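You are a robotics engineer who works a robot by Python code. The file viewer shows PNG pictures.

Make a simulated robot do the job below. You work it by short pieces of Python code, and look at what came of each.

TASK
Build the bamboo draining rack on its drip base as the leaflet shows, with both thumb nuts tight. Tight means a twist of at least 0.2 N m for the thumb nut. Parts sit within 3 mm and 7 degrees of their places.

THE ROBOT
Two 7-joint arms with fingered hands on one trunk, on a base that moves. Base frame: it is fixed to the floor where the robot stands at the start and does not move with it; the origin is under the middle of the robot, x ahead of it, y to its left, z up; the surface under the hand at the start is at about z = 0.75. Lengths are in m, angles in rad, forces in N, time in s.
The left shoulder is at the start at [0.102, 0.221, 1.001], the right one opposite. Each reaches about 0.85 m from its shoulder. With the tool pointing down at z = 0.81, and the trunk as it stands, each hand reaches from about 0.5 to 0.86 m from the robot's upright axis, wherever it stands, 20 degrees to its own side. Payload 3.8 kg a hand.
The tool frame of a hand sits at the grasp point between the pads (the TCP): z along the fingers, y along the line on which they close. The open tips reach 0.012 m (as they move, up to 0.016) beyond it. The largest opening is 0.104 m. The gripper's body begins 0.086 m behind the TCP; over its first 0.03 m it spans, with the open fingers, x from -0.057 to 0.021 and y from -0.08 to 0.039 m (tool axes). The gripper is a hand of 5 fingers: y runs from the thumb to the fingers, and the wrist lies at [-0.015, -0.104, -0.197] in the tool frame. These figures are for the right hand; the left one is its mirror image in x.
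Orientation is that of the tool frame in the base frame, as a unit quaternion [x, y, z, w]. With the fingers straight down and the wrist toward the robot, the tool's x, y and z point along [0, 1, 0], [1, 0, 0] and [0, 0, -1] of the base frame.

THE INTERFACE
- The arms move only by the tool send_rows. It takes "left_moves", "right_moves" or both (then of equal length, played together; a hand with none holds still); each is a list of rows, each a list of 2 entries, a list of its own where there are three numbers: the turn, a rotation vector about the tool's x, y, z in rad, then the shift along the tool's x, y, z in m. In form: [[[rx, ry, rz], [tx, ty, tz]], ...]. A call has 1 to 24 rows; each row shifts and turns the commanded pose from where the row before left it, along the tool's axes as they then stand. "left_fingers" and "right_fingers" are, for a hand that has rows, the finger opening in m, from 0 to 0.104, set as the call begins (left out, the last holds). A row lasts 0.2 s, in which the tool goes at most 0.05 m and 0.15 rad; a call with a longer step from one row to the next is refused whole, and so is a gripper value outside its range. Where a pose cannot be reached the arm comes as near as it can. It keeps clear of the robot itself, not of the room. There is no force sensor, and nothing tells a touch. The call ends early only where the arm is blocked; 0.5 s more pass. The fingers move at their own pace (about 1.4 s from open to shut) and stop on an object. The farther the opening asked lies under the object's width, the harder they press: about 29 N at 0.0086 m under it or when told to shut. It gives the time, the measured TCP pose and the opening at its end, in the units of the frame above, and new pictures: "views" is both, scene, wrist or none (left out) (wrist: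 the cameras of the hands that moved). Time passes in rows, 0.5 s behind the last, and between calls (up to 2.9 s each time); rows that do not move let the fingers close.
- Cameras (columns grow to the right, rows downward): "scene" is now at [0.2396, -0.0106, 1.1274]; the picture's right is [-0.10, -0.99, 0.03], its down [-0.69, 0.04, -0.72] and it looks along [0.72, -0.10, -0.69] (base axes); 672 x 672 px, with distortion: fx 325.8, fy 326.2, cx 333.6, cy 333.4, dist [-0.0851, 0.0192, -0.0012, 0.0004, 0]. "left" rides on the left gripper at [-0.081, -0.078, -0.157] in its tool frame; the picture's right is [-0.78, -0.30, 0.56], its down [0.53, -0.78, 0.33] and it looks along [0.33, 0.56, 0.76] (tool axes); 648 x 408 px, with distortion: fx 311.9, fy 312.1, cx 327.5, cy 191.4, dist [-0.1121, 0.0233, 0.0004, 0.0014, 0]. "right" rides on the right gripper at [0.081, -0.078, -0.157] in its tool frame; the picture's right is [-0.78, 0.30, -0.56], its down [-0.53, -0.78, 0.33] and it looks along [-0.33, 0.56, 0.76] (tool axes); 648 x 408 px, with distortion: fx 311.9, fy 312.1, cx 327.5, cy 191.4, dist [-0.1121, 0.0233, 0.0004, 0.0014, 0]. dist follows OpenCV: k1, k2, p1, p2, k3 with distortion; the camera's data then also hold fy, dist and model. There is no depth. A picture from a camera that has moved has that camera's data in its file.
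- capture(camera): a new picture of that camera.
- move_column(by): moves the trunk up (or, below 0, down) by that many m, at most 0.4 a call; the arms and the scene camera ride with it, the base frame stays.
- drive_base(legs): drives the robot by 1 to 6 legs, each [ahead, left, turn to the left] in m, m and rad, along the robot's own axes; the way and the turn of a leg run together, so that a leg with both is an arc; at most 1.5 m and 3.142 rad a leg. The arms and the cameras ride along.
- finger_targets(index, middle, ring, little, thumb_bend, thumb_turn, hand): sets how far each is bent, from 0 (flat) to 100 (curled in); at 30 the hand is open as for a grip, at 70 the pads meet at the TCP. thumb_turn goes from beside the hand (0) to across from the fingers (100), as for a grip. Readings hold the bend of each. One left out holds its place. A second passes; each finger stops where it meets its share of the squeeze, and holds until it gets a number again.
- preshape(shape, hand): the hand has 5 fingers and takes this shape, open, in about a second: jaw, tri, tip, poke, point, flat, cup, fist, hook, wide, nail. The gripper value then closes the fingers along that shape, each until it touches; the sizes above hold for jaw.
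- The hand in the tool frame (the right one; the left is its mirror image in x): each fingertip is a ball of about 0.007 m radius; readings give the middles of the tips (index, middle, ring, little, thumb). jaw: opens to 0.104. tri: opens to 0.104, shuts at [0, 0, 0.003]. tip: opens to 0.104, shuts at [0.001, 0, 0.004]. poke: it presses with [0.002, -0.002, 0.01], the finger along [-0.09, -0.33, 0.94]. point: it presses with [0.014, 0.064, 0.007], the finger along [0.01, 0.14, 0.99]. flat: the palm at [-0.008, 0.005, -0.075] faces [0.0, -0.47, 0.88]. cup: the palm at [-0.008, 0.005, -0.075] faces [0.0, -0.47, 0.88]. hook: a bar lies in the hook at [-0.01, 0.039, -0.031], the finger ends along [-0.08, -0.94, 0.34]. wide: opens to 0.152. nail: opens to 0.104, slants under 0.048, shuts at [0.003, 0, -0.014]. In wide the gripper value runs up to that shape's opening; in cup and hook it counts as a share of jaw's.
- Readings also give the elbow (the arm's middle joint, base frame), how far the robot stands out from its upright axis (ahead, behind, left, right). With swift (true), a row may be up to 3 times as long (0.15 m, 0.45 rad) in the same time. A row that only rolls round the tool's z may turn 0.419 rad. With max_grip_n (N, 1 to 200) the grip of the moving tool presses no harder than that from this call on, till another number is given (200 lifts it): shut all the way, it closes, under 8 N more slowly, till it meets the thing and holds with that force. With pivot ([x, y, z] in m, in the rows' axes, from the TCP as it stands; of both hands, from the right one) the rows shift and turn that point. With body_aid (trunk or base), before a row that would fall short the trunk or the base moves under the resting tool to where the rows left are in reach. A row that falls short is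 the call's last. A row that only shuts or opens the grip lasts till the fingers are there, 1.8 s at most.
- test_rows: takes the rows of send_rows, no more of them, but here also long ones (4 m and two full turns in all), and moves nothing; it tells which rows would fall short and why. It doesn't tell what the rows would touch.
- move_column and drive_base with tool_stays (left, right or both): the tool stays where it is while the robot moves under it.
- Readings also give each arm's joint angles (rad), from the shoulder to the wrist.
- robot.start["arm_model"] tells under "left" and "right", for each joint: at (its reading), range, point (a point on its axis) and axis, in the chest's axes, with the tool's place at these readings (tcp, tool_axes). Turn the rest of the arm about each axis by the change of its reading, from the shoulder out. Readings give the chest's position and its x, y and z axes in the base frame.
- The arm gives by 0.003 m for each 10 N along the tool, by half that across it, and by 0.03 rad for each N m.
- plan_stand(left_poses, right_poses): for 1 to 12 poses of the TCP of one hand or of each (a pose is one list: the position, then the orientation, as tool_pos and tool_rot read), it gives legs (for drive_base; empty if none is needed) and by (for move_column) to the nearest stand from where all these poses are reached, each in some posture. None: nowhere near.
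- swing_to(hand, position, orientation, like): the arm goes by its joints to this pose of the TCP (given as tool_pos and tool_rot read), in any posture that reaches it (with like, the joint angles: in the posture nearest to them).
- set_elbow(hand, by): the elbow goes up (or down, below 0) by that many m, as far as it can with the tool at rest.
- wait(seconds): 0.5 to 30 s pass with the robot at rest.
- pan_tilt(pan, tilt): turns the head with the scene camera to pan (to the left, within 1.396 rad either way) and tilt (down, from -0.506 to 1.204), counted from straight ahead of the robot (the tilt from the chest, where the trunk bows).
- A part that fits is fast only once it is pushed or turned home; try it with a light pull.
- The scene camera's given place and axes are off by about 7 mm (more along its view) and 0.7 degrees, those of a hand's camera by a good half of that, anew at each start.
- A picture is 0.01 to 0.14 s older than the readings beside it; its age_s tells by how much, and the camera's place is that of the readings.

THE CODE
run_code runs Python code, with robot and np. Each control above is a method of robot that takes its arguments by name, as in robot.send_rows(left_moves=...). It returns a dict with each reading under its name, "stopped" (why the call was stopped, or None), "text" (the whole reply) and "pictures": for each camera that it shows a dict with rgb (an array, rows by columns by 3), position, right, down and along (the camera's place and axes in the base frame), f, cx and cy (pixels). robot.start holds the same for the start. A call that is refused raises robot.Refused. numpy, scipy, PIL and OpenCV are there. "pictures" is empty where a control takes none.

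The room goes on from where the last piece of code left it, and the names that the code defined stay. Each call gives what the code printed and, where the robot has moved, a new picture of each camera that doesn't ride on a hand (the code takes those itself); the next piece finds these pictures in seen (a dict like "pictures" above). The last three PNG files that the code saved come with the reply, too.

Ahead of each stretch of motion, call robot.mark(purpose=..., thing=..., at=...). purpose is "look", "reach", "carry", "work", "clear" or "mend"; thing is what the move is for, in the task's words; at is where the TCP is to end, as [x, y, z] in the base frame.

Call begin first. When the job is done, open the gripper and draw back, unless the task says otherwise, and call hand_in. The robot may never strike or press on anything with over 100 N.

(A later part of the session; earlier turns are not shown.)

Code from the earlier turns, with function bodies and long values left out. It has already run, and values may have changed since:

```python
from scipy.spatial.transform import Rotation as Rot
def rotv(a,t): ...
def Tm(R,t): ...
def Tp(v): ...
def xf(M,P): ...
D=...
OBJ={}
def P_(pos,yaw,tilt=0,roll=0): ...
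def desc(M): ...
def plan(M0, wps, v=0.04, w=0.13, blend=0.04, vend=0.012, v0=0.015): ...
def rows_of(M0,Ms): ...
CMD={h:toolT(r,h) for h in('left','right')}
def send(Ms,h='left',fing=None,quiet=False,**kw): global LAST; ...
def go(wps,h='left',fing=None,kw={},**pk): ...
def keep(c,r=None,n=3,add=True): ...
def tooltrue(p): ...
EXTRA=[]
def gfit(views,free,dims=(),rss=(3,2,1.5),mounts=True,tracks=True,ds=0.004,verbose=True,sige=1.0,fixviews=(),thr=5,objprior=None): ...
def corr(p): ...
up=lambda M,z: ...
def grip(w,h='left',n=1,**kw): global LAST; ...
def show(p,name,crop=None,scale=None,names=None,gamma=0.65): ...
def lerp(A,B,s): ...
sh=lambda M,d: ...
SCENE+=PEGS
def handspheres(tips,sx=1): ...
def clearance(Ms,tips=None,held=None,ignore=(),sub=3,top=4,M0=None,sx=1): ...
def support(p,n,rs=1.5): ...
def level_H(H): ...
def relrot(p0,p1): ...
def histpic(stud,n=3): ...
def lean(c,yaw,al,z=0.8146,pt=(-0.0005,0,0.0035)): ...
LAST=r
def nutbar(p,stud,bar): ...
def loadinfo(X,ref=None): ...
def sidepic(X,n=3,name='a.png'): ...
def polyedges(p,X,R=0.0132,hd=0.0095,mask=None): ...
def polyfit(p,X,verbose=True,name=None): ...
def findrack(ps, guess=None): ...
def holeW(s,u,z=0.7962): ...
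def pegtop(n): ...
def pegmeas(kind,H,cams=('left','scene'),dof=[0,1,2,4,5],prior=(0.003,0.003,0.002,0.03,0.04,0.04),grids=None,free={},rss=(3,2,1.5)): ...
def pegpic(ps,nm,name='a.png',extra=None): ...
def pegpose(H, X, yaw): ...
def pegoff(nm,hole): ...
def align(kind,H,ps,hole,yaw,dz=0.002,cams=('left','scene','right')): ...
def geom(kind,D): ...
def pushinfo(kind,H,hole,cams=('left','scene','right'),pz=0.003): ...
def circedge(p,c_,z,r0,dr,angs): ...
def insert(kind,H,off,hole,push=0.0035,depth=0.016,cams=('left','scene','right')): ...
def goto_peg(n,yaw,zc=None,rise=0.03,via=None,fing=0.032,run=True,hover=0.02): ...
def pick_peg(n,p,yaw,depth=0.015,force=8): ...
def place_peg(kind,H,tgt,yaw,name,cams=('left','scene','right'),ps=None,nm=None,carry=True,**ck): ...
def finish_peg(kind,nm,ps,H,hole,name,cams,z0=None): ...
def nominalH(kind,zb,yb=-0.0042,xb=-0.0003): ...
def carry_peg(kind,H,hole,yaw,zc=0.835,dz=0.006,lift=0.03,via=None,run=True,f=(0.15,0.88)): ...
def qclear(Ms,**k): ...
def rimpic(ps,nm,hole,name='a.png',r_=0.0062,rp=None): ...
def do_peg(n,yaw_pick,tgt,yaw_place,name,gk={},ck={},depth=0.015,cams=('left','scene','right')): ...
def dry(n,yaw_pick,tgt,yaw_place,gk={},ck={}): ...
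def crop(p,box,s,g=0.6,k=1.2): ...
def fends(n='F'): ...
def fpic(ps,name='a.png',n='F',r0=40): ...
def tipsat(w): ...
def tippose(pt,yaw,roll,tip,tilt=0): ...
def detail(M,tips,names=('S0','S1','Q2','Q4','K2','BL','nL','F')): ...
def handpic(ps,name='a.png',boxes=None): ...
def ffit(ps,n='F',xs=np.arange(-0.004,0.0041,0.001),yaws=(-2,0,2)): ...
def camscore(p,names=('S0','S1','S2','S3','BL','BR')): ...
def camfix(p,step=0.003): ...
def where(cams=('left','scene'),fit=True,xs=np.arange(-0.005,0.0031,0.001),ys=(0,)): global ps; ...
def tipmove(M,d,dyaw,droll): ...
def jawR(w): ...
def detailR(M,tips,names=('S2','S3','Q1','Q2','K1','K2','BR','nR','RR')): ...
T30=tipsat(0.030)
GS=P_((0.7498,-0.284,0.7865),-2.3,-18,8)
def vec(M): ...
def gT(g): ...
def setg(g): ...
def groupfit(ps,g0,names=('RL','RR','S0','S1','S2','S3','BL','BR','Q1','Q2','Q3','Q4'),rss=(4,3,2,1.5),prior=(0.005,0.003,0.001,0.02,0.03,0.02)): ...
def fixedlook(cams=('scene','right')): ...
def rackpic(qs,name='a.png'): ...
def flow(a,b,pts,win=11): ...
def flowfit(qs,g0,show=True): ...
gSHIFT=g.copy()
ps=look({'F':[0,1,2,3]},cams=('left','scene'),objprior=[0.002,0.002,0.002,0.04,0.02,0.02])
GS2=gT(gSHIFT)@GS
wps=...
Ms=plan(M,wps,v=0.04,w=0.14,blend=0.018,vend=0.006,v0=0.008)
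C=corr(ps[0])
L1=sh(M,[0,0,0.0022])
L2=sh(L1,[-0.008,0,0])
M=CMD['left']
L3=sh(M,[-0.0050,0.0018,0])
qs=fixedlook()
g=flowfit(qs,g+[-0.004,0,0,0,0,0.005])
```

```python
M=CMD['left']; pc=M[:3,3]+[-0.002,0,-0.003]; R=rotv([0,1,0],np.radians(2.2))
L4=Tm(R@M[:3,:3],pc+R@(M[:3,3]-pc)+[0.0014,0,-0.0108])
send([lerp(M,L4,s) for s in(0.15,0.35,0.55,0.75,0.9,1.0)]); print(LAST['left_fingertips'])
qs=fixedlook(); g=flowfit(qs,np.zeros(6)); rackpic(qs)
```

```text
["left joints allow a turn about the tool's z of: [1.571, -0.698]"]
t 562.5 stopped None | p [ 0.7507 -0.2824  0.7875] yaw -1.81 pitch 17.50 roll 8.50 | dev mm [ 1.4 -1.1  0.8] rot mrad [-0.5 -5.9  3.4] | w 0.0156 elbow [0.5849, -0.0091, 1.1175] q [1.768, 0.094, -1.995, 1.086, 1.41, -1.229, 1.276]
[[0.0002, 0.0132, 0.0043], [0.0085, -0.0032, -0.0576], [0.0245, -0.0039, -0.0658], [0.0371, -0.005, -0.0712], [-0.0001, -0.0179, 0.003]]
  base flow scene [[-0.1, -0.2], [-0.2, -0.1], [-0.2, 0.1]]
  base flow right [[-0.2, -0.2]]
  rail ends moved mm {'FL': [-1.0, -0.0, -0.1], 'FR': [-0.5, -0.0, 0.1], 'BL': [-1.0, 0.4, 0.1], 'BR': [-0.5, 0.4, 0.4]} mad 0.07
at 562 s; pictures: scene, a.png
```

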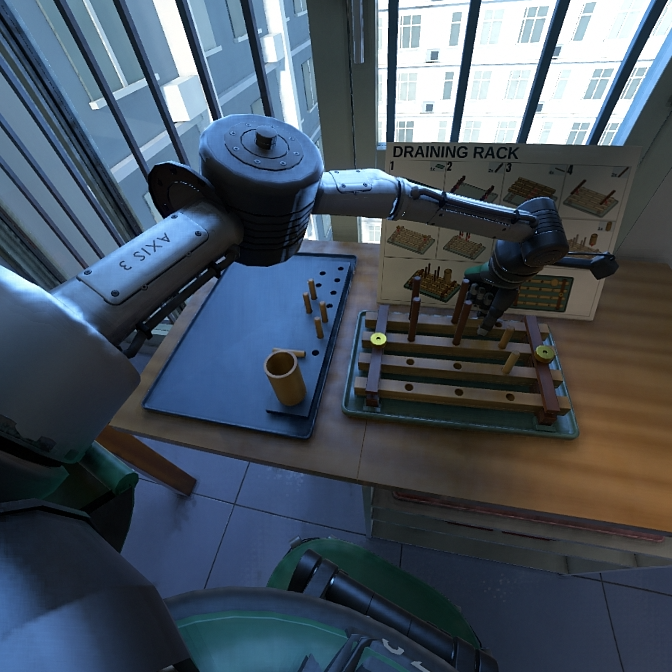

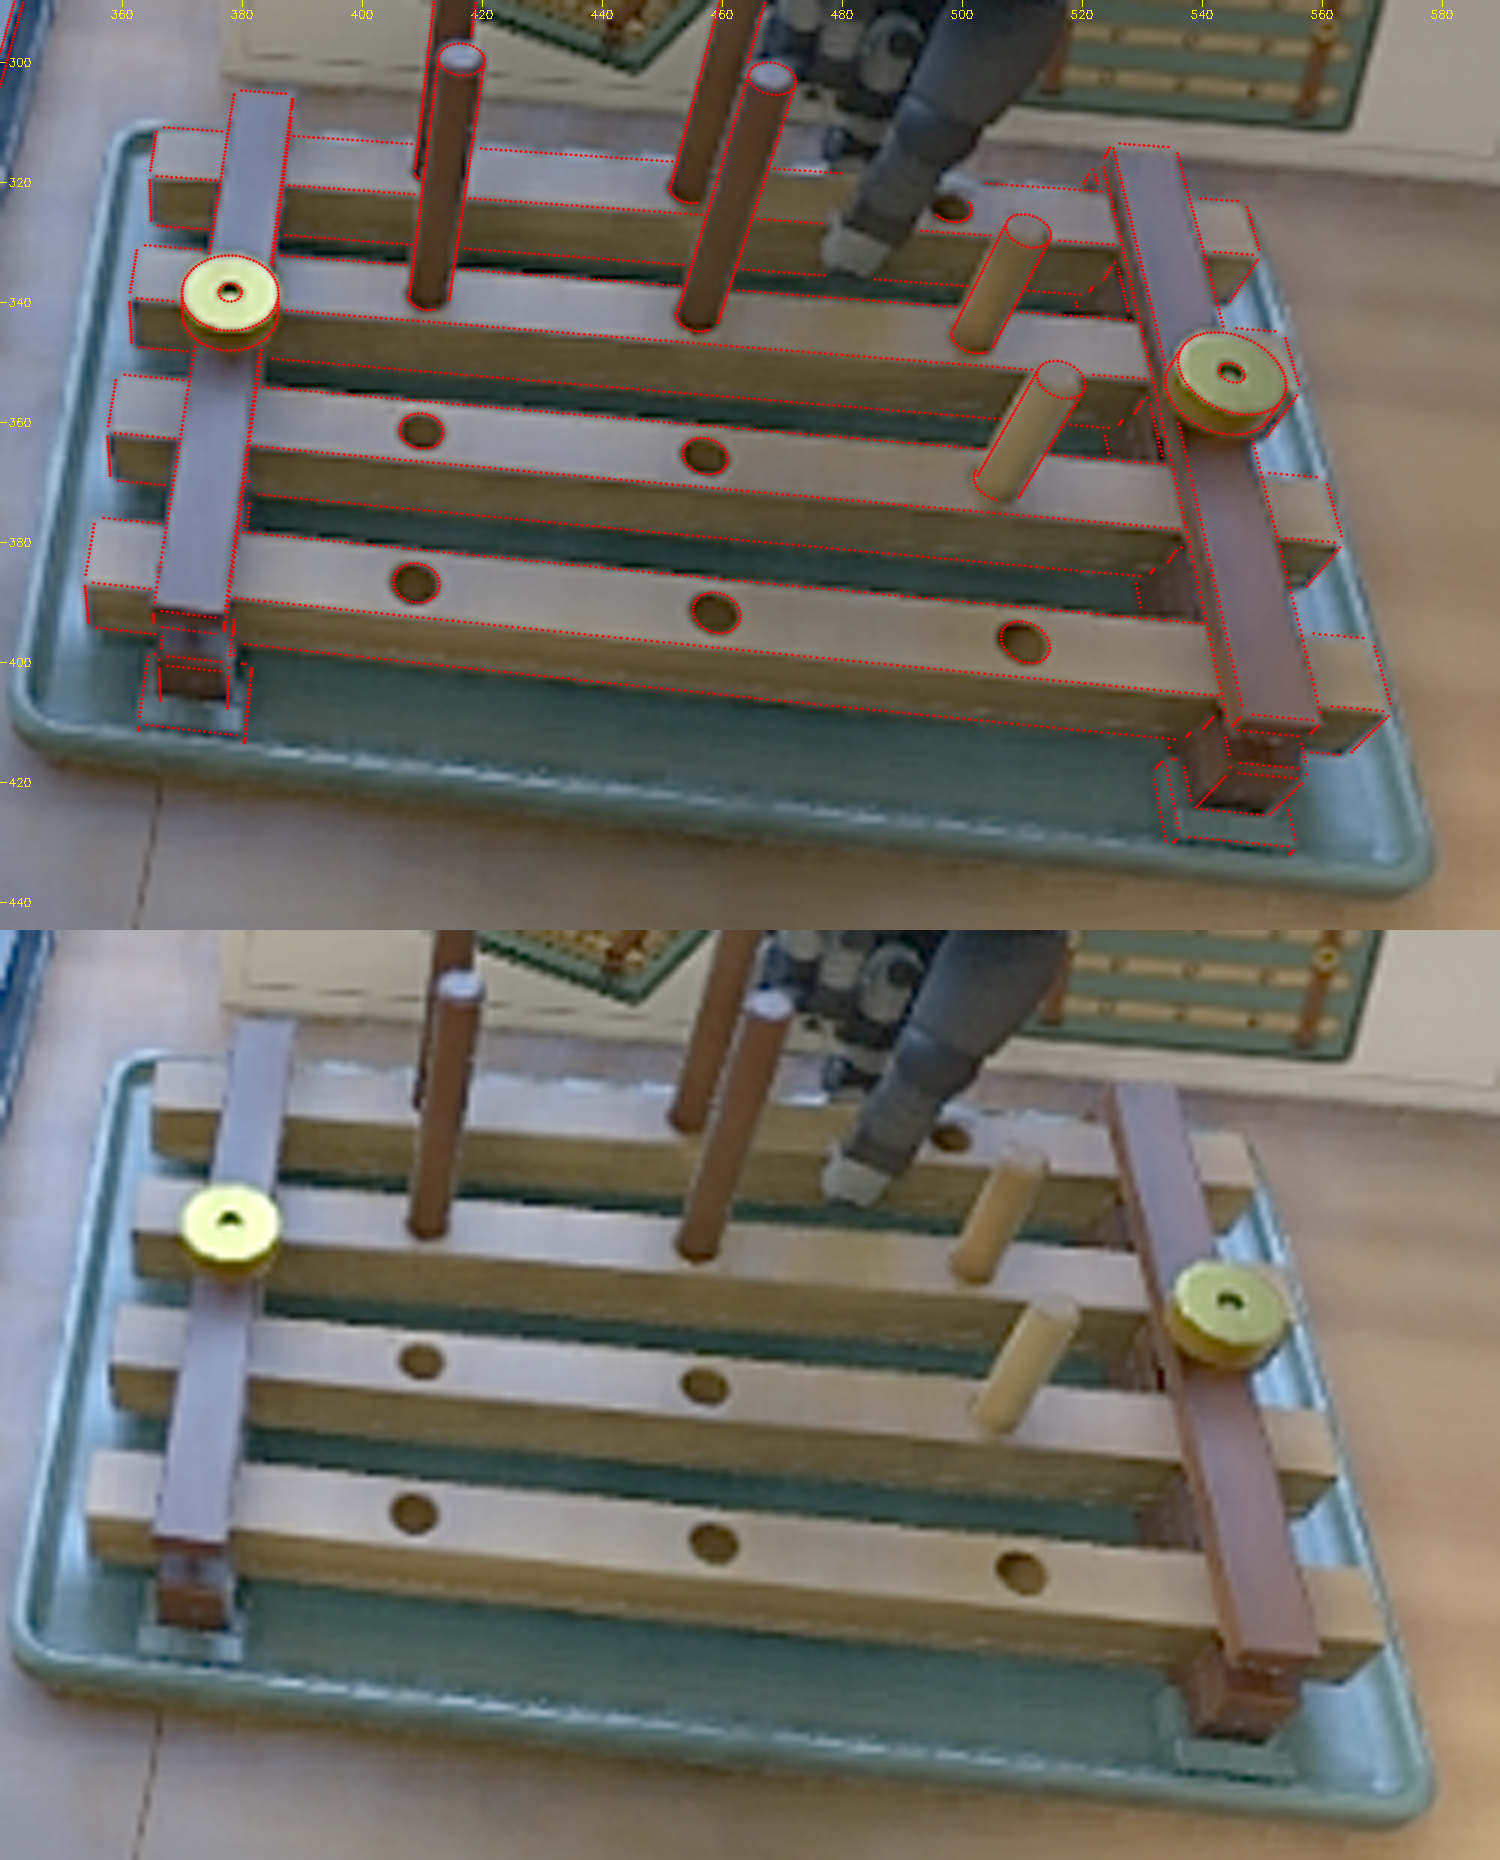

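```python
g=np.array([-0.00075,0,0,0,0,0.002]); setg(g)
a_,b_=fends(); ax=(b_-a_)/np.linalg.norm(b_-a_); PP=b_-ax*0.0135; yawF=np.degrees(np.arctan2(-ax[0],ax[1]))
GP=tippose(PP,yawF,-47,(-0.0005,-0.0008,0.0035)); print(desc(GP)); detail(GP,T30,names=('block','cup','p2','p4','F'))
M=CMD['left']; HV=sh(up(GP,0.022),[0,0.002,0])
wps=[sh(M,[0,0.001,0.035]),sh(M,[-0.004,0.002,0.135]),P_((0.72,-0.16,0.945),-3,-12,-2),P_((0.675,0.03,0.90),-2,-3,-33),up(GP,0.065),HV]
Ms=plan(M,wps,v=0.04,w=0.14,blend=0.018,vend=0.006,v0=0.008); print(len(Ms))
clearance(Ms[1:],tips=T30,top=5); print(robot.test_rows(left_moves=rows_of(M,Ms[:23]+[GP]))['text'].split('\n')[0])
```

```text
p [0.6624 0.0745 0.7734] yaw -0.86 pitch 0.00 roll -47.00
    p [0.6624 0.0745 0.7734] yaw -0.86 pitch 0.00 roll -47.00 | block/f0 1.8, block/th 2.4, F/f0 10.8, F/th 9.1
18
  clearance mm [(9.3, 'Q1', 'f3', 0.02), (14.1, 'S3', 'f0', 0.0), (18.1, 'F', 'th', 1.0), (21.3, 'block', 'f0', 1.0), (22.0, 'K1', 'th', 0.0)]
every row is in reach
at 562 s; pictures: scene
```

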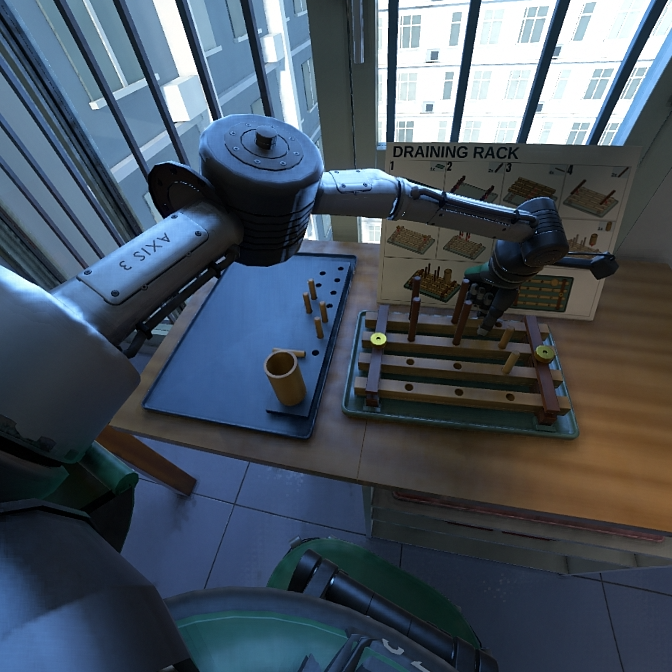

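```python
robot.mark(purpose='mend',thing='short peg',at=[float(v) for v in GP[:3,3]])
grip(0.030); send(Ms)
ps=[keep(c,add=False) for c in('left','scene')]; EXTRA.extend(ps)
for p in ps: p['objs']=list(SCENE); p['skip']=('F',)
gfit(ps,{},mounts=False,tracks=False,ds=0.002,thr=3,verbose=False,rss=(5,4,3,2,1.5))
for p in ps: p['skip']=()
print([(n,[support(p,n) for p in ps]) for n in('cup','p2','p3','S0','S1','F')])
gfit(ps,{'F':[0,1,3]},mounts=False,tracks=False,ds=0.0015,thr=3,verbose=False,objprior=[0.001,0.001,0.001,0.02,0.02,0.02]); print(desc(tooltrue(ps[0])),np.round(fends(),4),[support(p,'F') for p in ps])
fpic(ps,'a.png'); show(ps[0],'b.png',scale=2)
```

```text
t 564.0 stopped None | p [ 0.751  -0.2813  0.7871] yaw -1.89 pitch 18.00 roll 8.32 | dev mm [ 1.7 -0.   0.4] rot mrad [-3.2  2.9  3. ] | w 0.0284 elbow [0.5848, -0.0105, 1.1179] q [1.765, 0.096, -1.99, 1.084, 1.417, -1.23, 1.269]
[[0.0008, 0.0216, 0.0042], [0.0093, -0.0042, -0.0477], [0.0253, -0.007, -0.0559], [0.0367, -0.0079, -0.063], [-0.0015, -0.0238, 0.0033]]
["left joints allow a turn about the tool's z of: [0.0, 0.0]"]
t 568.1 stopped None | p [0.6633 0.0753 0.7958] yaw -0.83 pitch 0.08 roll -47.29 | dev mm [ 0.9 -1.2  0.4] rot mrad [-5.1  1.4  0.4] | w 0.0284 elbow [0.2971, 0.3618, 1.0677] q [2.058, 1.995, -2.445, 2.096, 2.033, -0.257, 0.052]
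[('cup', [(0.75, 284), (0.92, 378)]), ('p2', [(0.24, 90), (0.81, 90)]), ('p3', [(0.22, 90), (0.83, 90)]), ('S0', [(0.95, 153), (0.99, 534)]), ('S1', [(0.92, 348), (0.98, 503)]), ('F', [(0.41, 79), (0.95, 60)])]
p [0.6634 0.0734 0.7953] yaw -1.15 pitch 0.09 roll -47.48 [[0.6612 0.0235 0.7714]
 [0.6625 0.085  0.7714]] [(0.9, 81), (0.95, 64)]
at 568 s; pictures: scene, a.png, b.png
```

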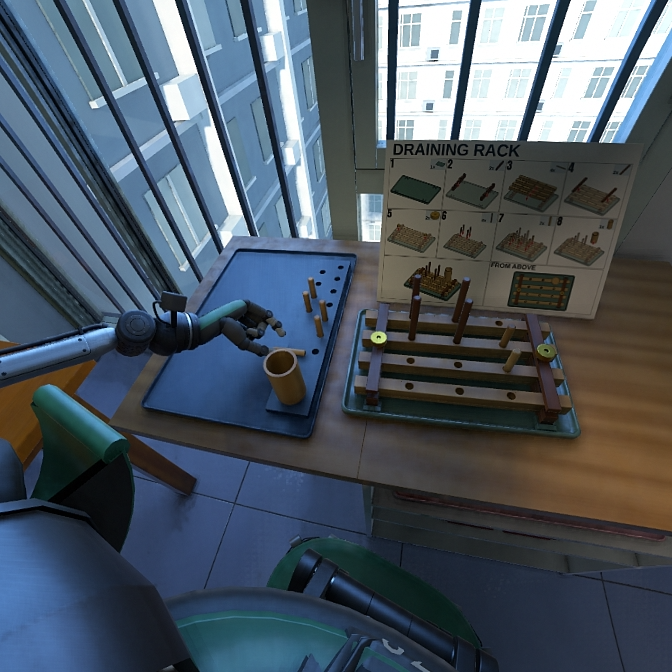

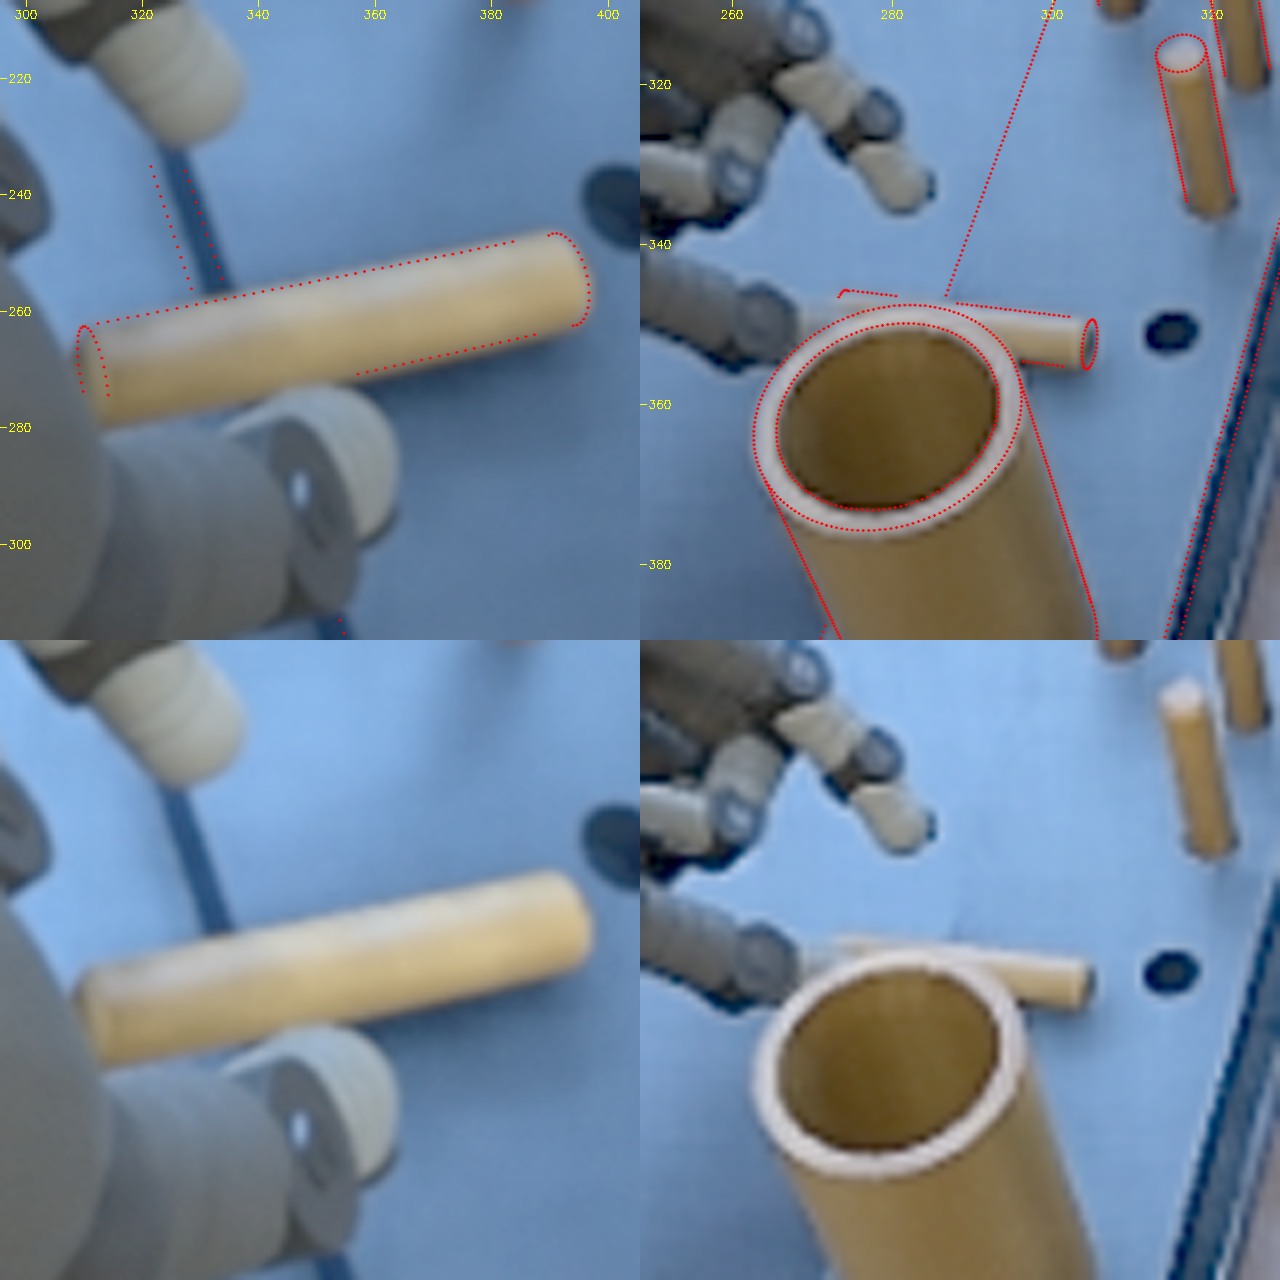

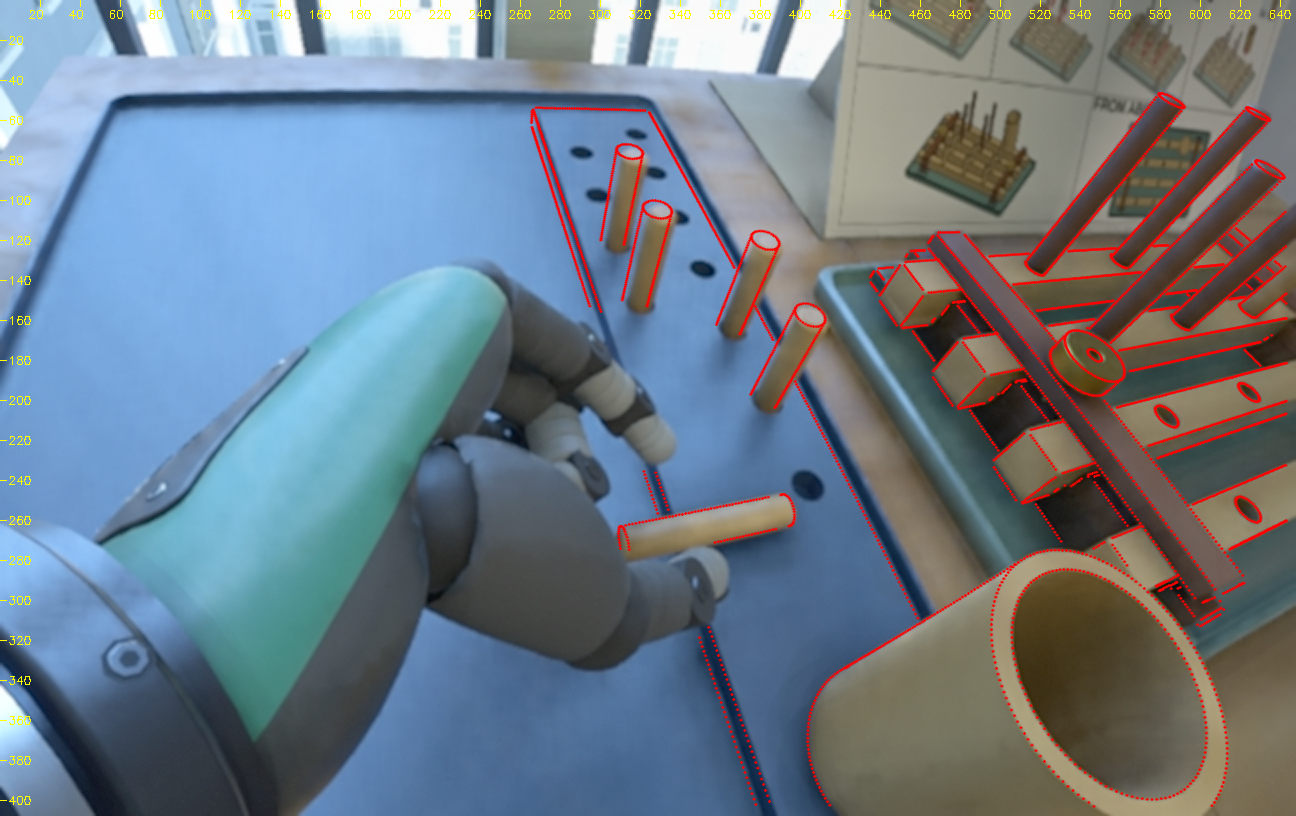

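```python
a_,b_=fends(); ax=(b_-a_)/np.linalg.norm(b_-a_); PP=b_-ax*0.0128; yawF=np.degrees(np.arctan2(-ax[0],ax[1]))
GP=tippose(PP,yawF,-47,(-0.0006,-0.0008,0.0036)); C=corr(ps[0])
go(C(sh(GP,[0,0,-0.0006])),v=0.01,vend=0.002,v0=0.006)
def lookF(dof=[0,1,3],prior=[0.001,0.001,0.001,0.02,0.02,0.02]):
    global ps
    ps=[keep(c,add=False) for c in('left','scene')]; EXTRA.extend(ps)
    for p in ps: p['objs']=list(SCENE); p['skip']=('F',)
    gfit(ps,{},mounts=False,tracks=False,ds=0.002,thr=3,verbose=False,rss=(5,4,3,2,1.5))
    for p in ps: p['skip']=()
    gfit(ps,{'F':dof},mounts=False,tracks=False,ds=0.0015,thr=3,verbose=False,rss=(4,3,2,1.5),objprior=prior)
    Mt=tooltrue(ps[0]); print(desc(Mt),np.round(fends(),4).tolist(),[support(p,'F') for p in ps],'tips',LAST['left_fingertips'][0],LAST['left_fingertips'][4],np.round(xf(Mt,np.array(LAST['left_fingertips']))[[0,4]],4).tolist())
    fpic(ps,'a.png')
lookF()
```

```text
["left joints allow a turn about the tool's z of: [0.0, 0.0]"]
t 569.3 stopped None | p [0.6623 0.0771 0.7723] yaw -0.79 pitch 0.19 roll -46.82 | dev mm [ 0.2 -1.2 -0.7] rot mrad [-5.3  4.9  1.9] | w 0.0284 elbow [0.3115, 0.361, 1.063] q [2.128, 1.955, -2.581, 2.032, 2.183, -0.208, -0.127]
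p [0.6631 0.0785 0.7744] yaw -1.21 pitch 0.27 roll -46.70 [[0.6614, 0.0248, 0.7714], [0.6624, 0.0863, 0.7714]] [(0.57, 109), (0.94, 68)] tips [0.0008, 0.0216, 0.0042] [-0.0015, -0.0238, 0.0033] [[0.6846, 0.0755, 0.7708], [0.6392, 0.0756, 0.7733]]
at 569 s; pictures: scene, a.png
```

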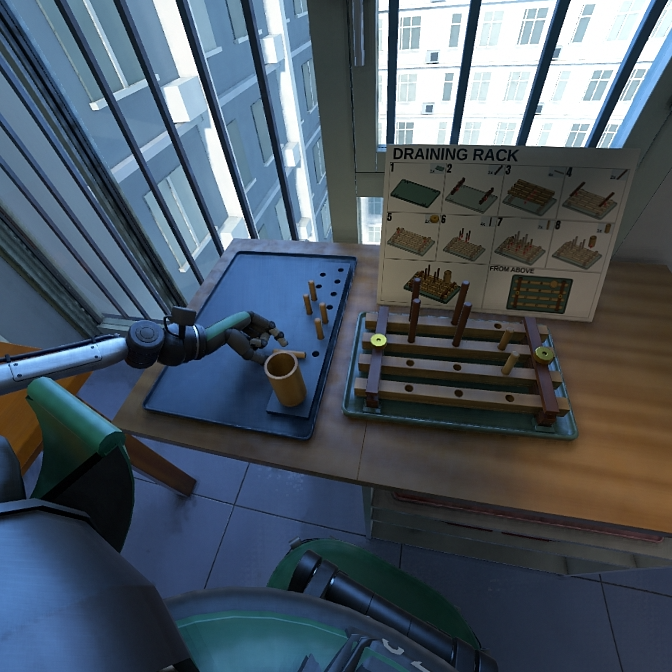

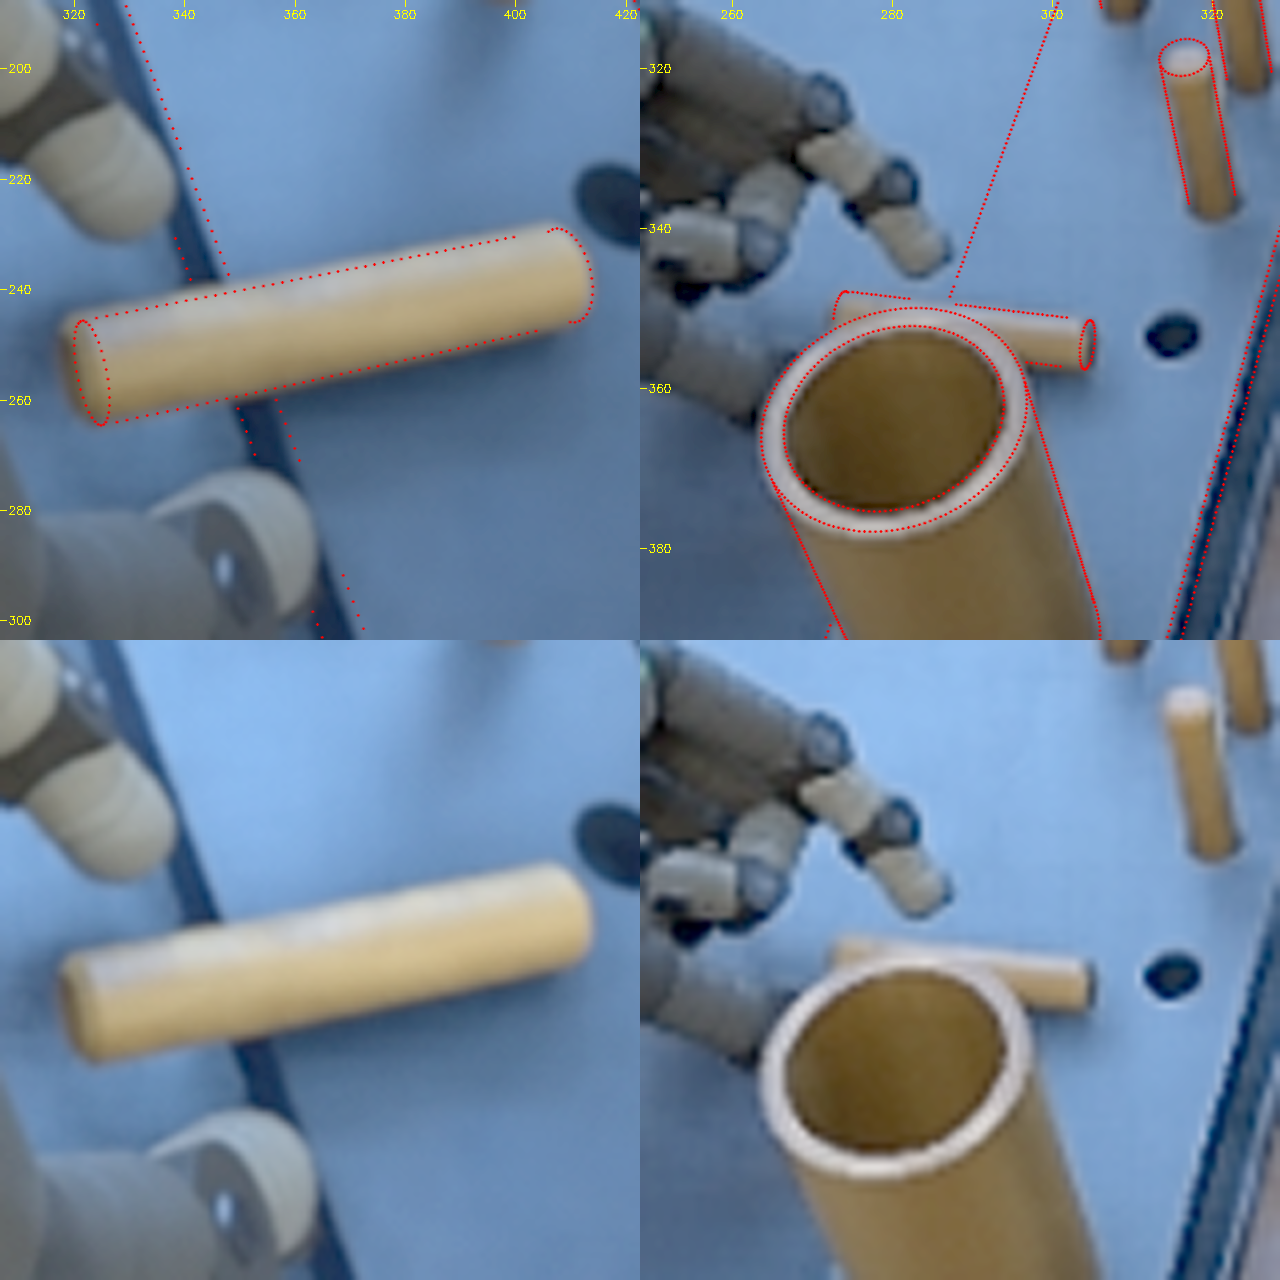

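```python
grip(0.0,max_grip_n=8)
lookF(dof=[0,1,3,5],prior=[0.002,0.002,0.001,0.06,0.02,0.05])
HF=np.linalg.inv(tooltrue(ps[0]))@Tp(OBJ['F'][1]); print('in hand: low end',np.round(HF[:3,3]*1000,1),'held end',np.round(xf(HF,np.array([0,0,D['PS']]))*1000,1))
```

```text
t 571.0 stopped None | p [0.6621 0.077  0.7725] yaw -0.79 pitch 0.19 roll -46.82 | dev mm [-0.  -1.3 -0.5] rot mrad [-5.3  4.9  1.9] | w 0.0084 elbow [0.3115, 0.361, 1.063] q [2.126, 1.955, -2.58, 2.032, 2.182, -0.208, -0.126]
[[-0.0011, 0.0093, 0.0039], [0.0086, -0.0043, -0.0511], [0.0243, -0.0075, -0.0592], [0.0363, -0.0079, -0.0659], [0.0011, -0.013, 0.0035]]
p [0.6629 0.0784 0.7746] yaw -1.24 pitch 0.29 roll -46.68 [[0.6588, 0.0253, 0.7714], [0.664, 0.0866, 0.771]] [(0.48, 83), (0.94, 52)] tips [-0.0011, 0.0093, 0.0039] [0.0011, -0.013, 0.0035] [[0.6721, 0.0746, 0.7726], [0.6499, 0.0769, 0.7714]]
in hand: low end [-34.2  -3.   40.8] held end [ 8.3  1.  -3.5]
at 571 s; pictures: scene, a.png
```

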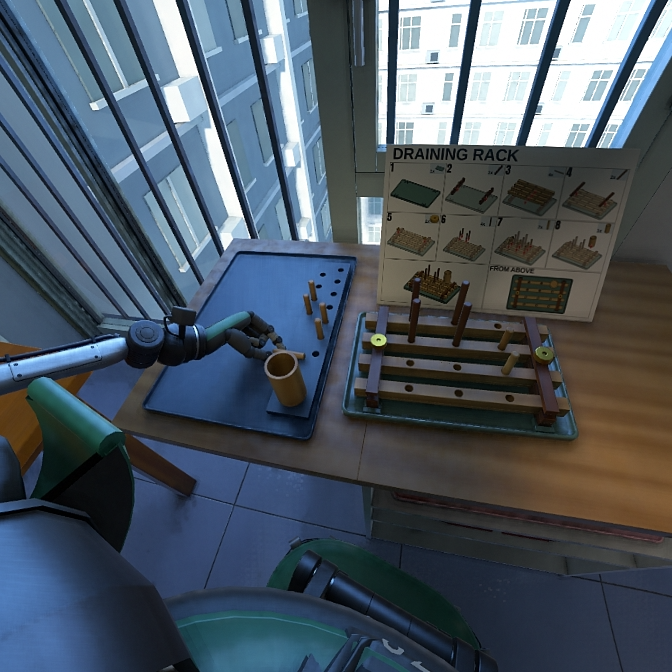

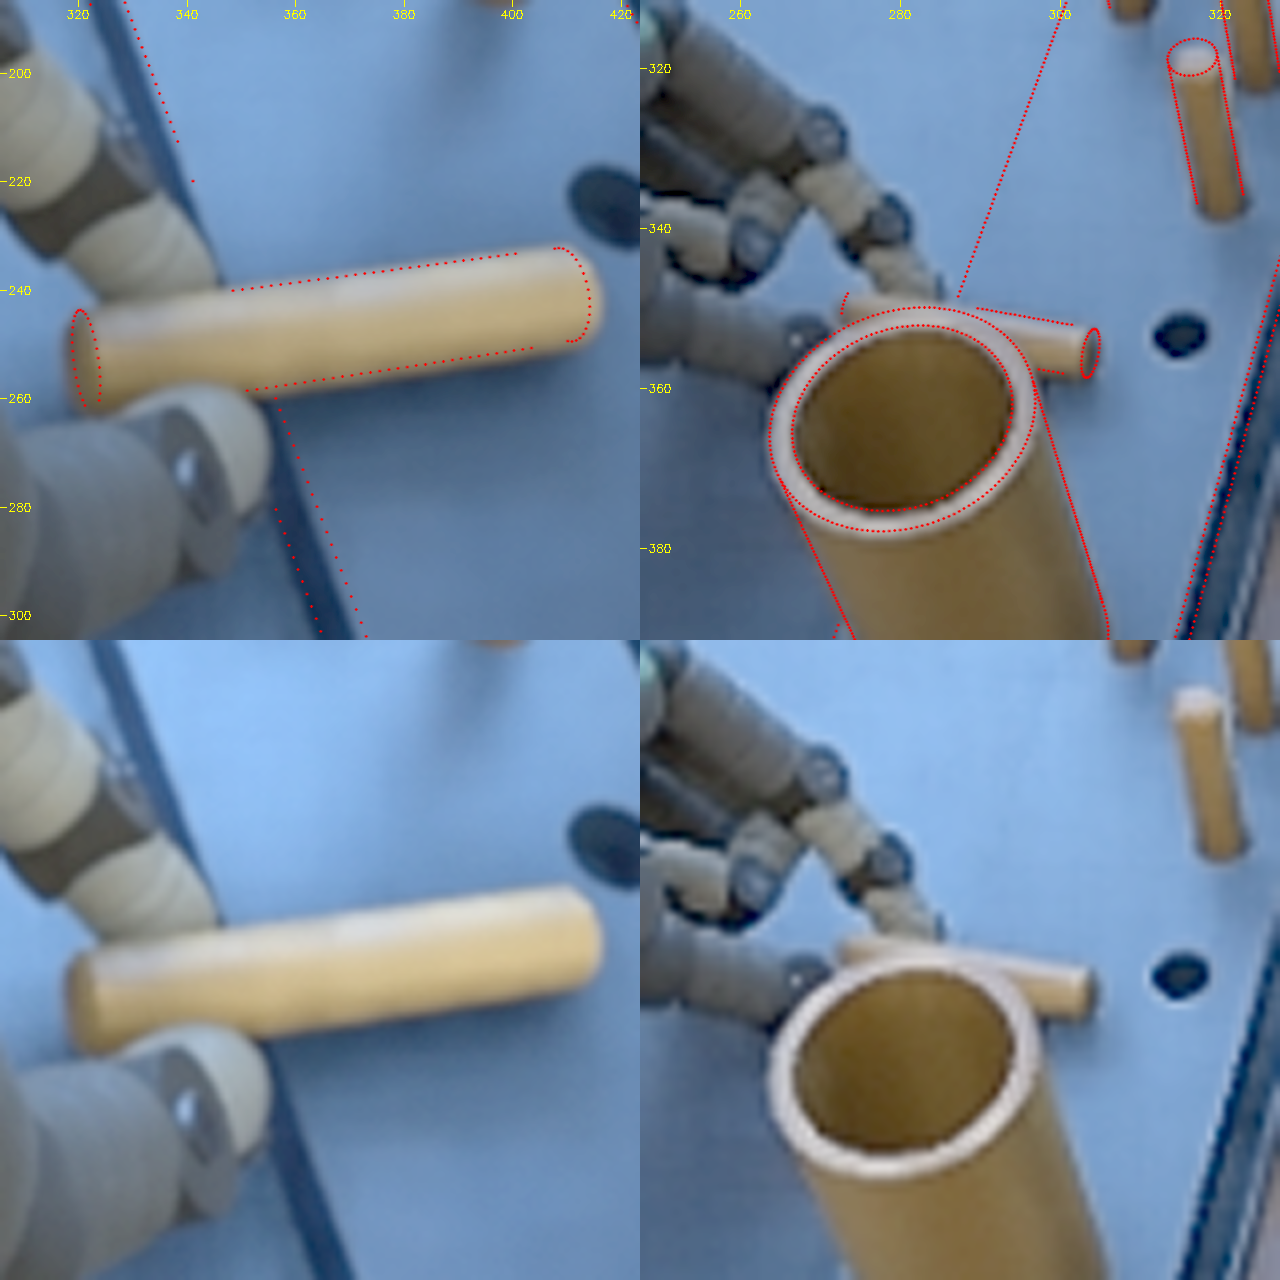

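```python
def Hfrom(b,t):
    z=np.array(t,float)-b; z/=np.linalg.norm(z); x=np.cross([0,1.,0],z); x/=np.linalg.norm(x); return Tm(np.c_[x,np.cross(z,x),z],np.array(b,float))
HF=Hfrom([-0.0355,-0.0042,0.0385],[0.0072,-0.0003,-0.0057])
def pegpose2(H,X,yaw):
    # tool pose that holds the peg upright, the pinch axis at that yaw
    a=H[:3,2]; y=np.array([0,1.,0]); y=y-a*(y@a); y/=np.linalg.norm(y); A=np.c_[a,y,np.cross(a,y)]
    aw=np.array([0,0,1.]); yw=np.array([np.cos(np.radians(yaw)),np.sin(np.radians(yaw)),0]); R=np.c_[aw,yw,np.cross(aw,yw)]@A.T
    return Tm(R,np.array(X)-R@H[:3,3])
camS=np.array([e for e in EXTRA if e['cam']=='scene'][-1]['position']); camR=np.array([e for e in EXTRA if e['cam']=='right'][-1]['position']); print(camS,camR)
def losgap(M,tips,X,cam):
    Pn,Rd,tg=handspheres(tips); P=xf(M,Pn); d=(cam-X)/np.linalg.norm(cam-X); t=((P-X)@d).clip(0,1); e=np.linalg.norm(P-X-t[:,None]*d,axis=1)-Rd; return round(e.min()*1000,1),tg[e.argmin()]
tips=LAST['left_fingertips']
for s,u in[('S0',0),('S0',-0.075),('S1',0),('S1',0.075)]:
    h=holeW(s,u)
    for yaw in(-60,-90,-110,-130,-150):
        M=pegpose2(HF,h+[0,0,0.005],yaw); F_=up(M,-0.021); o=qclear([M,F_],tips=tipsat(0.026),ignore=('F',),top=1)
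        print(s,u,yaw,'scene',losgap(M,tips,h+[0,0,0.005],camS),'right',losgap(M,tips,h+[0,0,0.005],camR),'clear',o[0][:3])
```

```text
[ 0.3367 -0.1363  1.2454] [ 0.4931 -0.4119  1.3283]
S0 0 -60 scene (np.float64(-12.6), 'th') right (np.float64(-9.0), 'f1') clear (np.float64(25.8), 'S0', 'th')
S0 0 -90 scene (np.float64(-18.2), 'palm') right (np.float64(-7.8), 'f0') clear (np.float64(25.8), 'S0', 'th')
S0 0 -110 scene (np.float64(-8.9), 'palm') right (np.float64(-2.9), 'f0') clear (np.float64(25.8), 'S0', 'th')
S0 0 -130 scene (np.float64(-10.1), 'f0') right (np.float64(1.3), 'f0') clear (np.float64(26.0), 'S0', 'th')
S0 0 -150 scene (np.float64(-1.1), 'f0') right (np.float64(3.0), 'f0') clear (np.float64(26.7), 'S0', 'th')
S0 -0.075 -60 scene (np.float64(-1.1), 'th') right (np.float64(-15.2), 'palm') clear (np.float64(25.7), 'S0', 'th')
S0 -0.075 -90 scene (np.float64(-27.2), 'wrist') right (np.float64(-6.7), 'f2') clear (np.float64(25.7), 'S0', 'th')
S0 -0.075 -110 scene (np.float64(-6.8), 'palm') right (np.float64(-4.2), 'f0') clear (np.float64(25.7), 'S0', 'th')
S0 -0.075 -130 scene (np.float64(-1.0), 'palm') right (np.float64(-5.8), 'f0') clear (np.float64(23.0), 'K2', 'th')
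S0 -0.075 -150 scene (np.float64(-1.5), 'f0') right (np.float64(-3.3), 'f0') clear (np.float64(17.1), 'K2', 'th')
S1 0 -60 scene (np.float64(-19.7), 'wrist') right (np.float64(-7.1), 'palm') clear (np.float64(23.2), 'K2', 'f0')
S1 0 -90 scene (np.float64(-7.2), 'palm') right (np.float64(-6.0), 'f0') clear (np.float64(26.0), 'S1', 'th')
S1 0 -110 scene (np.float64(1.7), 'palm') right (np.float64(-2.7), 'f0') clear (np.float64(26.0), 'S1', 'th')
S1 0 -130 scene (np.float64(-2.6), 'f0') right (np.float64(1.9), 'f0') clear (np.float64(24.1), 'Q2', 'th')
S1 0 -150 scene (np.float64(5.5), 'f0') right (np.float64(4.2), 'f0') clear (np.float64(8.2), 'Q4', 'th')
S1 0.075 -60 scene (np.float64(-29.0), 'wrist') right (np.float64(-8.5), 'f0') clear (np.float64(26.2), 'S1', 'th')
S1 0.075 -90 scene (np.float64(-4.0), 'palm') right (np.float64(-1.4), 'f0') clear (np.float64(22.6), 'nL', 'th')
S1 0.075 -110 scene (np.float64(-4.6), 'f0') right (np.float64(4.3), 'f0') clear (np.float64(18.4), 'nL', 'th')
S1 0.075 -130 scene (np.float64(1.8), 'f0') right (np.float64(8.0), 'f0') clear (np.float64(6.7), 'cup', 'cam')
S1 0.075 -150 scene (np.float64(5.3), 'f0') right (np.float64(9.3), 'f0') clear (np.float64(17.5), 'Q4', 'th')
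at 571 s; pictures: none, as the robot has not moved
```

```python
for s,u in[('S0',0),('S0',-0.075),('S0',0.075),('S1',0),('S1',0.075)]:
    h=holeW(s,u)
    for yaw in(20,0,-20,-40,-140,-160,-175):
        M=pegpose2(HF,h+[0,0,0.005],yaw); F_=up(M,-0.021); o=qclear([M,F_],tips=tipsat(0.026),ignore=('F',),top=1)
        a=losgap(M,tips,h+[0,0,0.005],camS); b=losgap(M,tips,h+[0,0,0.005],camR)
        if max(a[0],b[0])<4 or o[0][0]<8: continue
        t=robot.test_rows(left_moves=rows_of(CMD['left'],[up(CMD['left'],0.08),P_((0.65,-0.08,0.92),yaw/2,0,0),up(M,0.05),F_]))['text'].split('\n')[0]
        print(s,u,yaw,'scene',float(a[0]),a[1],'right',float(b[0]),b[1],'clear',float(o[0][0]),o[0][1],t[:100])
```

```text
S0 0 20 scene 11.8 th right -2.3 th clear 27.0 S0 every row is in reach
S0 0 0 scene 9.6 th right -8.6 palm clear 27.2 S0 every row is in reach
S0 0 -20 scene 6.3 th right -11.9 palm clear 26.8 S0 every row is in reach
S0 0 -160 scene 0.6 f0 right 4.4 f0 clear 27.0 S0 every row is in reach
S0 0 -175 scene 5.0 f0 right 6.9 f0 clear 27.2 S0 every row is in reach
S0 -0.075 -20 scene 11.6 th right -3.4 palm clear 13.5 K2 every row is in reach
S0 -0.075 -40 scene 6.6 th right -13.3 palm clear 18.9 K2 every row is in reach
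S0 0.075 20 scene 8.6 th right -4.2 palm clear 27.1 S0 every row is in reach
S0 0.075 0 scene 6.0 th right -15.5 palm clear 27.3 S0 every row is in reach
S0 0.075 -160 scene 3.1 f0 right 10.2 f0 clear 10.8 cup every row is in reach
S0 0.075 -175 scene 6.3 f0 right 12.7 f0 clear 27.3 S0 every row is in reach
S1 0 -20 scene 9.0 th right -15.0 palm clear 14.5 Q2 every row is in reach
S1 0.075 -160 scene 8.6 f0 right 10.5 f0 clear 13.9 Q4 every row is in reach
at 571 s; pictures: scene
```

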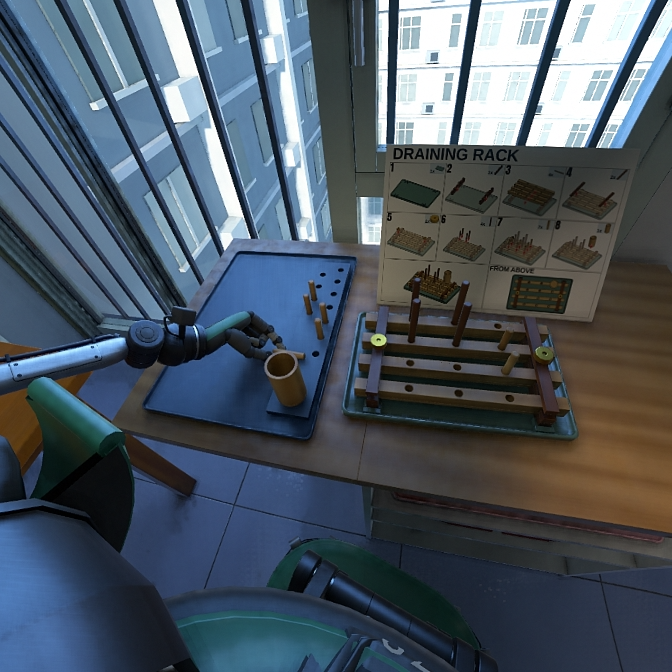

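```python
hole=holeW('S0',0.075); M=CMD['left']; TF=pegpose2(HF,hole+[0,0,0.012],-173); print(desc(TF))
rel=Rot.from_matrix(M[:3,:3].T@TF[:3,:3]).as_rotvec(); print(np.round(np.degrees(rel),1))
def at_(s,p): m=lerp(M,TF,s); m[:3,3]=p; return m
wps=[up(M,0.03),at_(0.08,(0.665,0.06,0.86)),at_(0.3,(0.655,0.0,0.905)),at_(0.6,(0.63,-0.09,0.91)),at_(0.92,(0.607,-0.15,0.89)),up(TF,0.015),TF]
Ms=plan(M,wps,v=0.035,w=0.145,blend=0.015,vend=0.004,v0=0.006); print(len(Ms))
D['nobot']=0; clearance(Ms[2:],held=('PS',HF),ignore=('F',),top=6)
print(robot.test_rows(left_moves=rows_of(M,Ms[::2]+[TF,up(TF,-0.028)]))['text'])
for m in Ms[::4]: print(desc(m),np.round(xf(m,np.array([[0.015,-0.104,-0.197]]))[0],3))
```

```text
p [ 0.6017 -0.1608  0.8607] yaw -173.00 pitch -3.63 roll 44.01
[  3.4   4.5 171.7]
25
  clearance mm [(13.2, 'S0', 'held', 1.0), (34.6, 'cup', 'th', 0.12), (34.9, 'S1', 'held', 1.0), (41.9, 'BL', 'held', 1.0), (45.7, 'RL', 'held', 1.0), (49.3, 'Q4', 'th', 1.0)]
left hand would fall short: row 6, 7, 8, 9, 10, 11, 12, 13, 14, 15 (row 6: joint 3, 5 at its end (1 is at the shoulder); short by 0.015 m and 0.14 rad; another posture of the arm reaches the last pose; with body_aid the robot looks for a place from which the rows are in reach)
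left fingertips at the last pose, as now bent (base frame): [[0.594, -0.165, 0.83], [0.606, -0.131, 0.875], [0.611, -0.136, 0.892], [0.613, -0.14, 0.905], [0.615, -0.163, 0.831]]
p [0.6621 0.0783 0.7848] yaw -0.90 pitch -0.09 roll -46.52 [0.56  0.233 0.909]
p [0.6619 0.0416 0.8738] yaw -19.40 pitch -17.71 roll -42.92 [0.578 0.225 0.97 ]
p [ 0.6518 -0.0117  0.9056] yaw -49.91 pitch -36.65 roll -27.64 [0.614 0.196 0.978]
p [ 0.6358 -0.0691  0.9088] yaw -92.43 pitch -43.85 roll 1.52 [0.655 0.142 0.979]
p [ 0.6213 -0.1128  0.9024] yaw -133.31 pitch -34.11 roll 28.88 [0.69  0.079 0.993]
p [ 0.6076 -0.1484  0.8903] yaw -162.06 pitch -14.15 roll 41.91 [0.703 0.009 1.017]
p [ 0.6017 -0.1608  0.8607] yaw -173.00 pitch -3.63 roll 44.01 [ 0.699 -0.022  1.006]
at 571 s; pictures: scene
```

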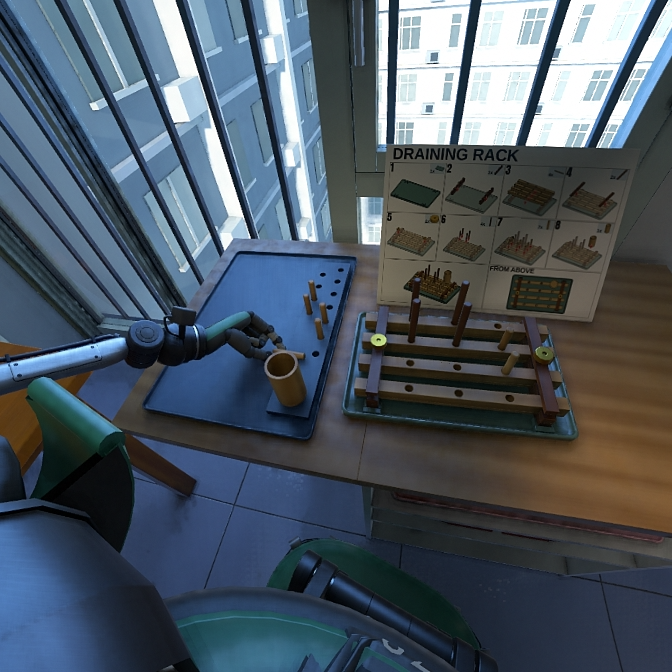

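```python
def pathvia(mid):
    wps=[up(M,0.03)]+mid+[up(TF,0.018),TF]
    return plan(M,wps,v=0.035,w=0.145,blend=0.015,vend=0.004,v0=0.006)
cands={'A':[P_((0.668,0.055,0.87),-15,0,-33),P_((0.655,-0.02,0.915),-70,0,-5),P_((0.63,-0.10,0.92),-125,0,20),P_((0.607,-0.15,0.895),-165,2,40)],
 'B':[P_((0.668,0.055,0.87),-15,4,-36),P_((0.655,-0.02,0.915),-65,14,-12),P_((0.63,-0.10,0.92),-120,14,16),P_((0.607,-0.15,0.895),-163,5,39)]}
for k,mid in cands.items():
    Ms=pathvia(mid); print(k,len(Ms)); clearance(Ms[2:],held=('PS',HF),ignore=('F',),top=4)
    sub=Ms[::2]+[TF,up(TF,-0.028)]; print(robot.test_rows(left_moves=rows_of(M,sub))['text'].split('\n')[0])
```

```text
A 28
  clearance mm [(13.2, 'S0', 'held', 1.0), (34.2, 'cup', 'held', 0.19), (34.9, 'S1', 'held', 1.0), (41.9, 'BL', 'held', 1.0)]
every row is in reach
B 26
  clearance mm [(13.2, 'S0', 'held', 1.0), (34.9, 'S1', 'held', 1.0), (38.8, 'cup', 'held', 0.12), (41.9, 'BL', 'held', 1.0)]
every row is in reach
at 571 s; pictures: scene
```

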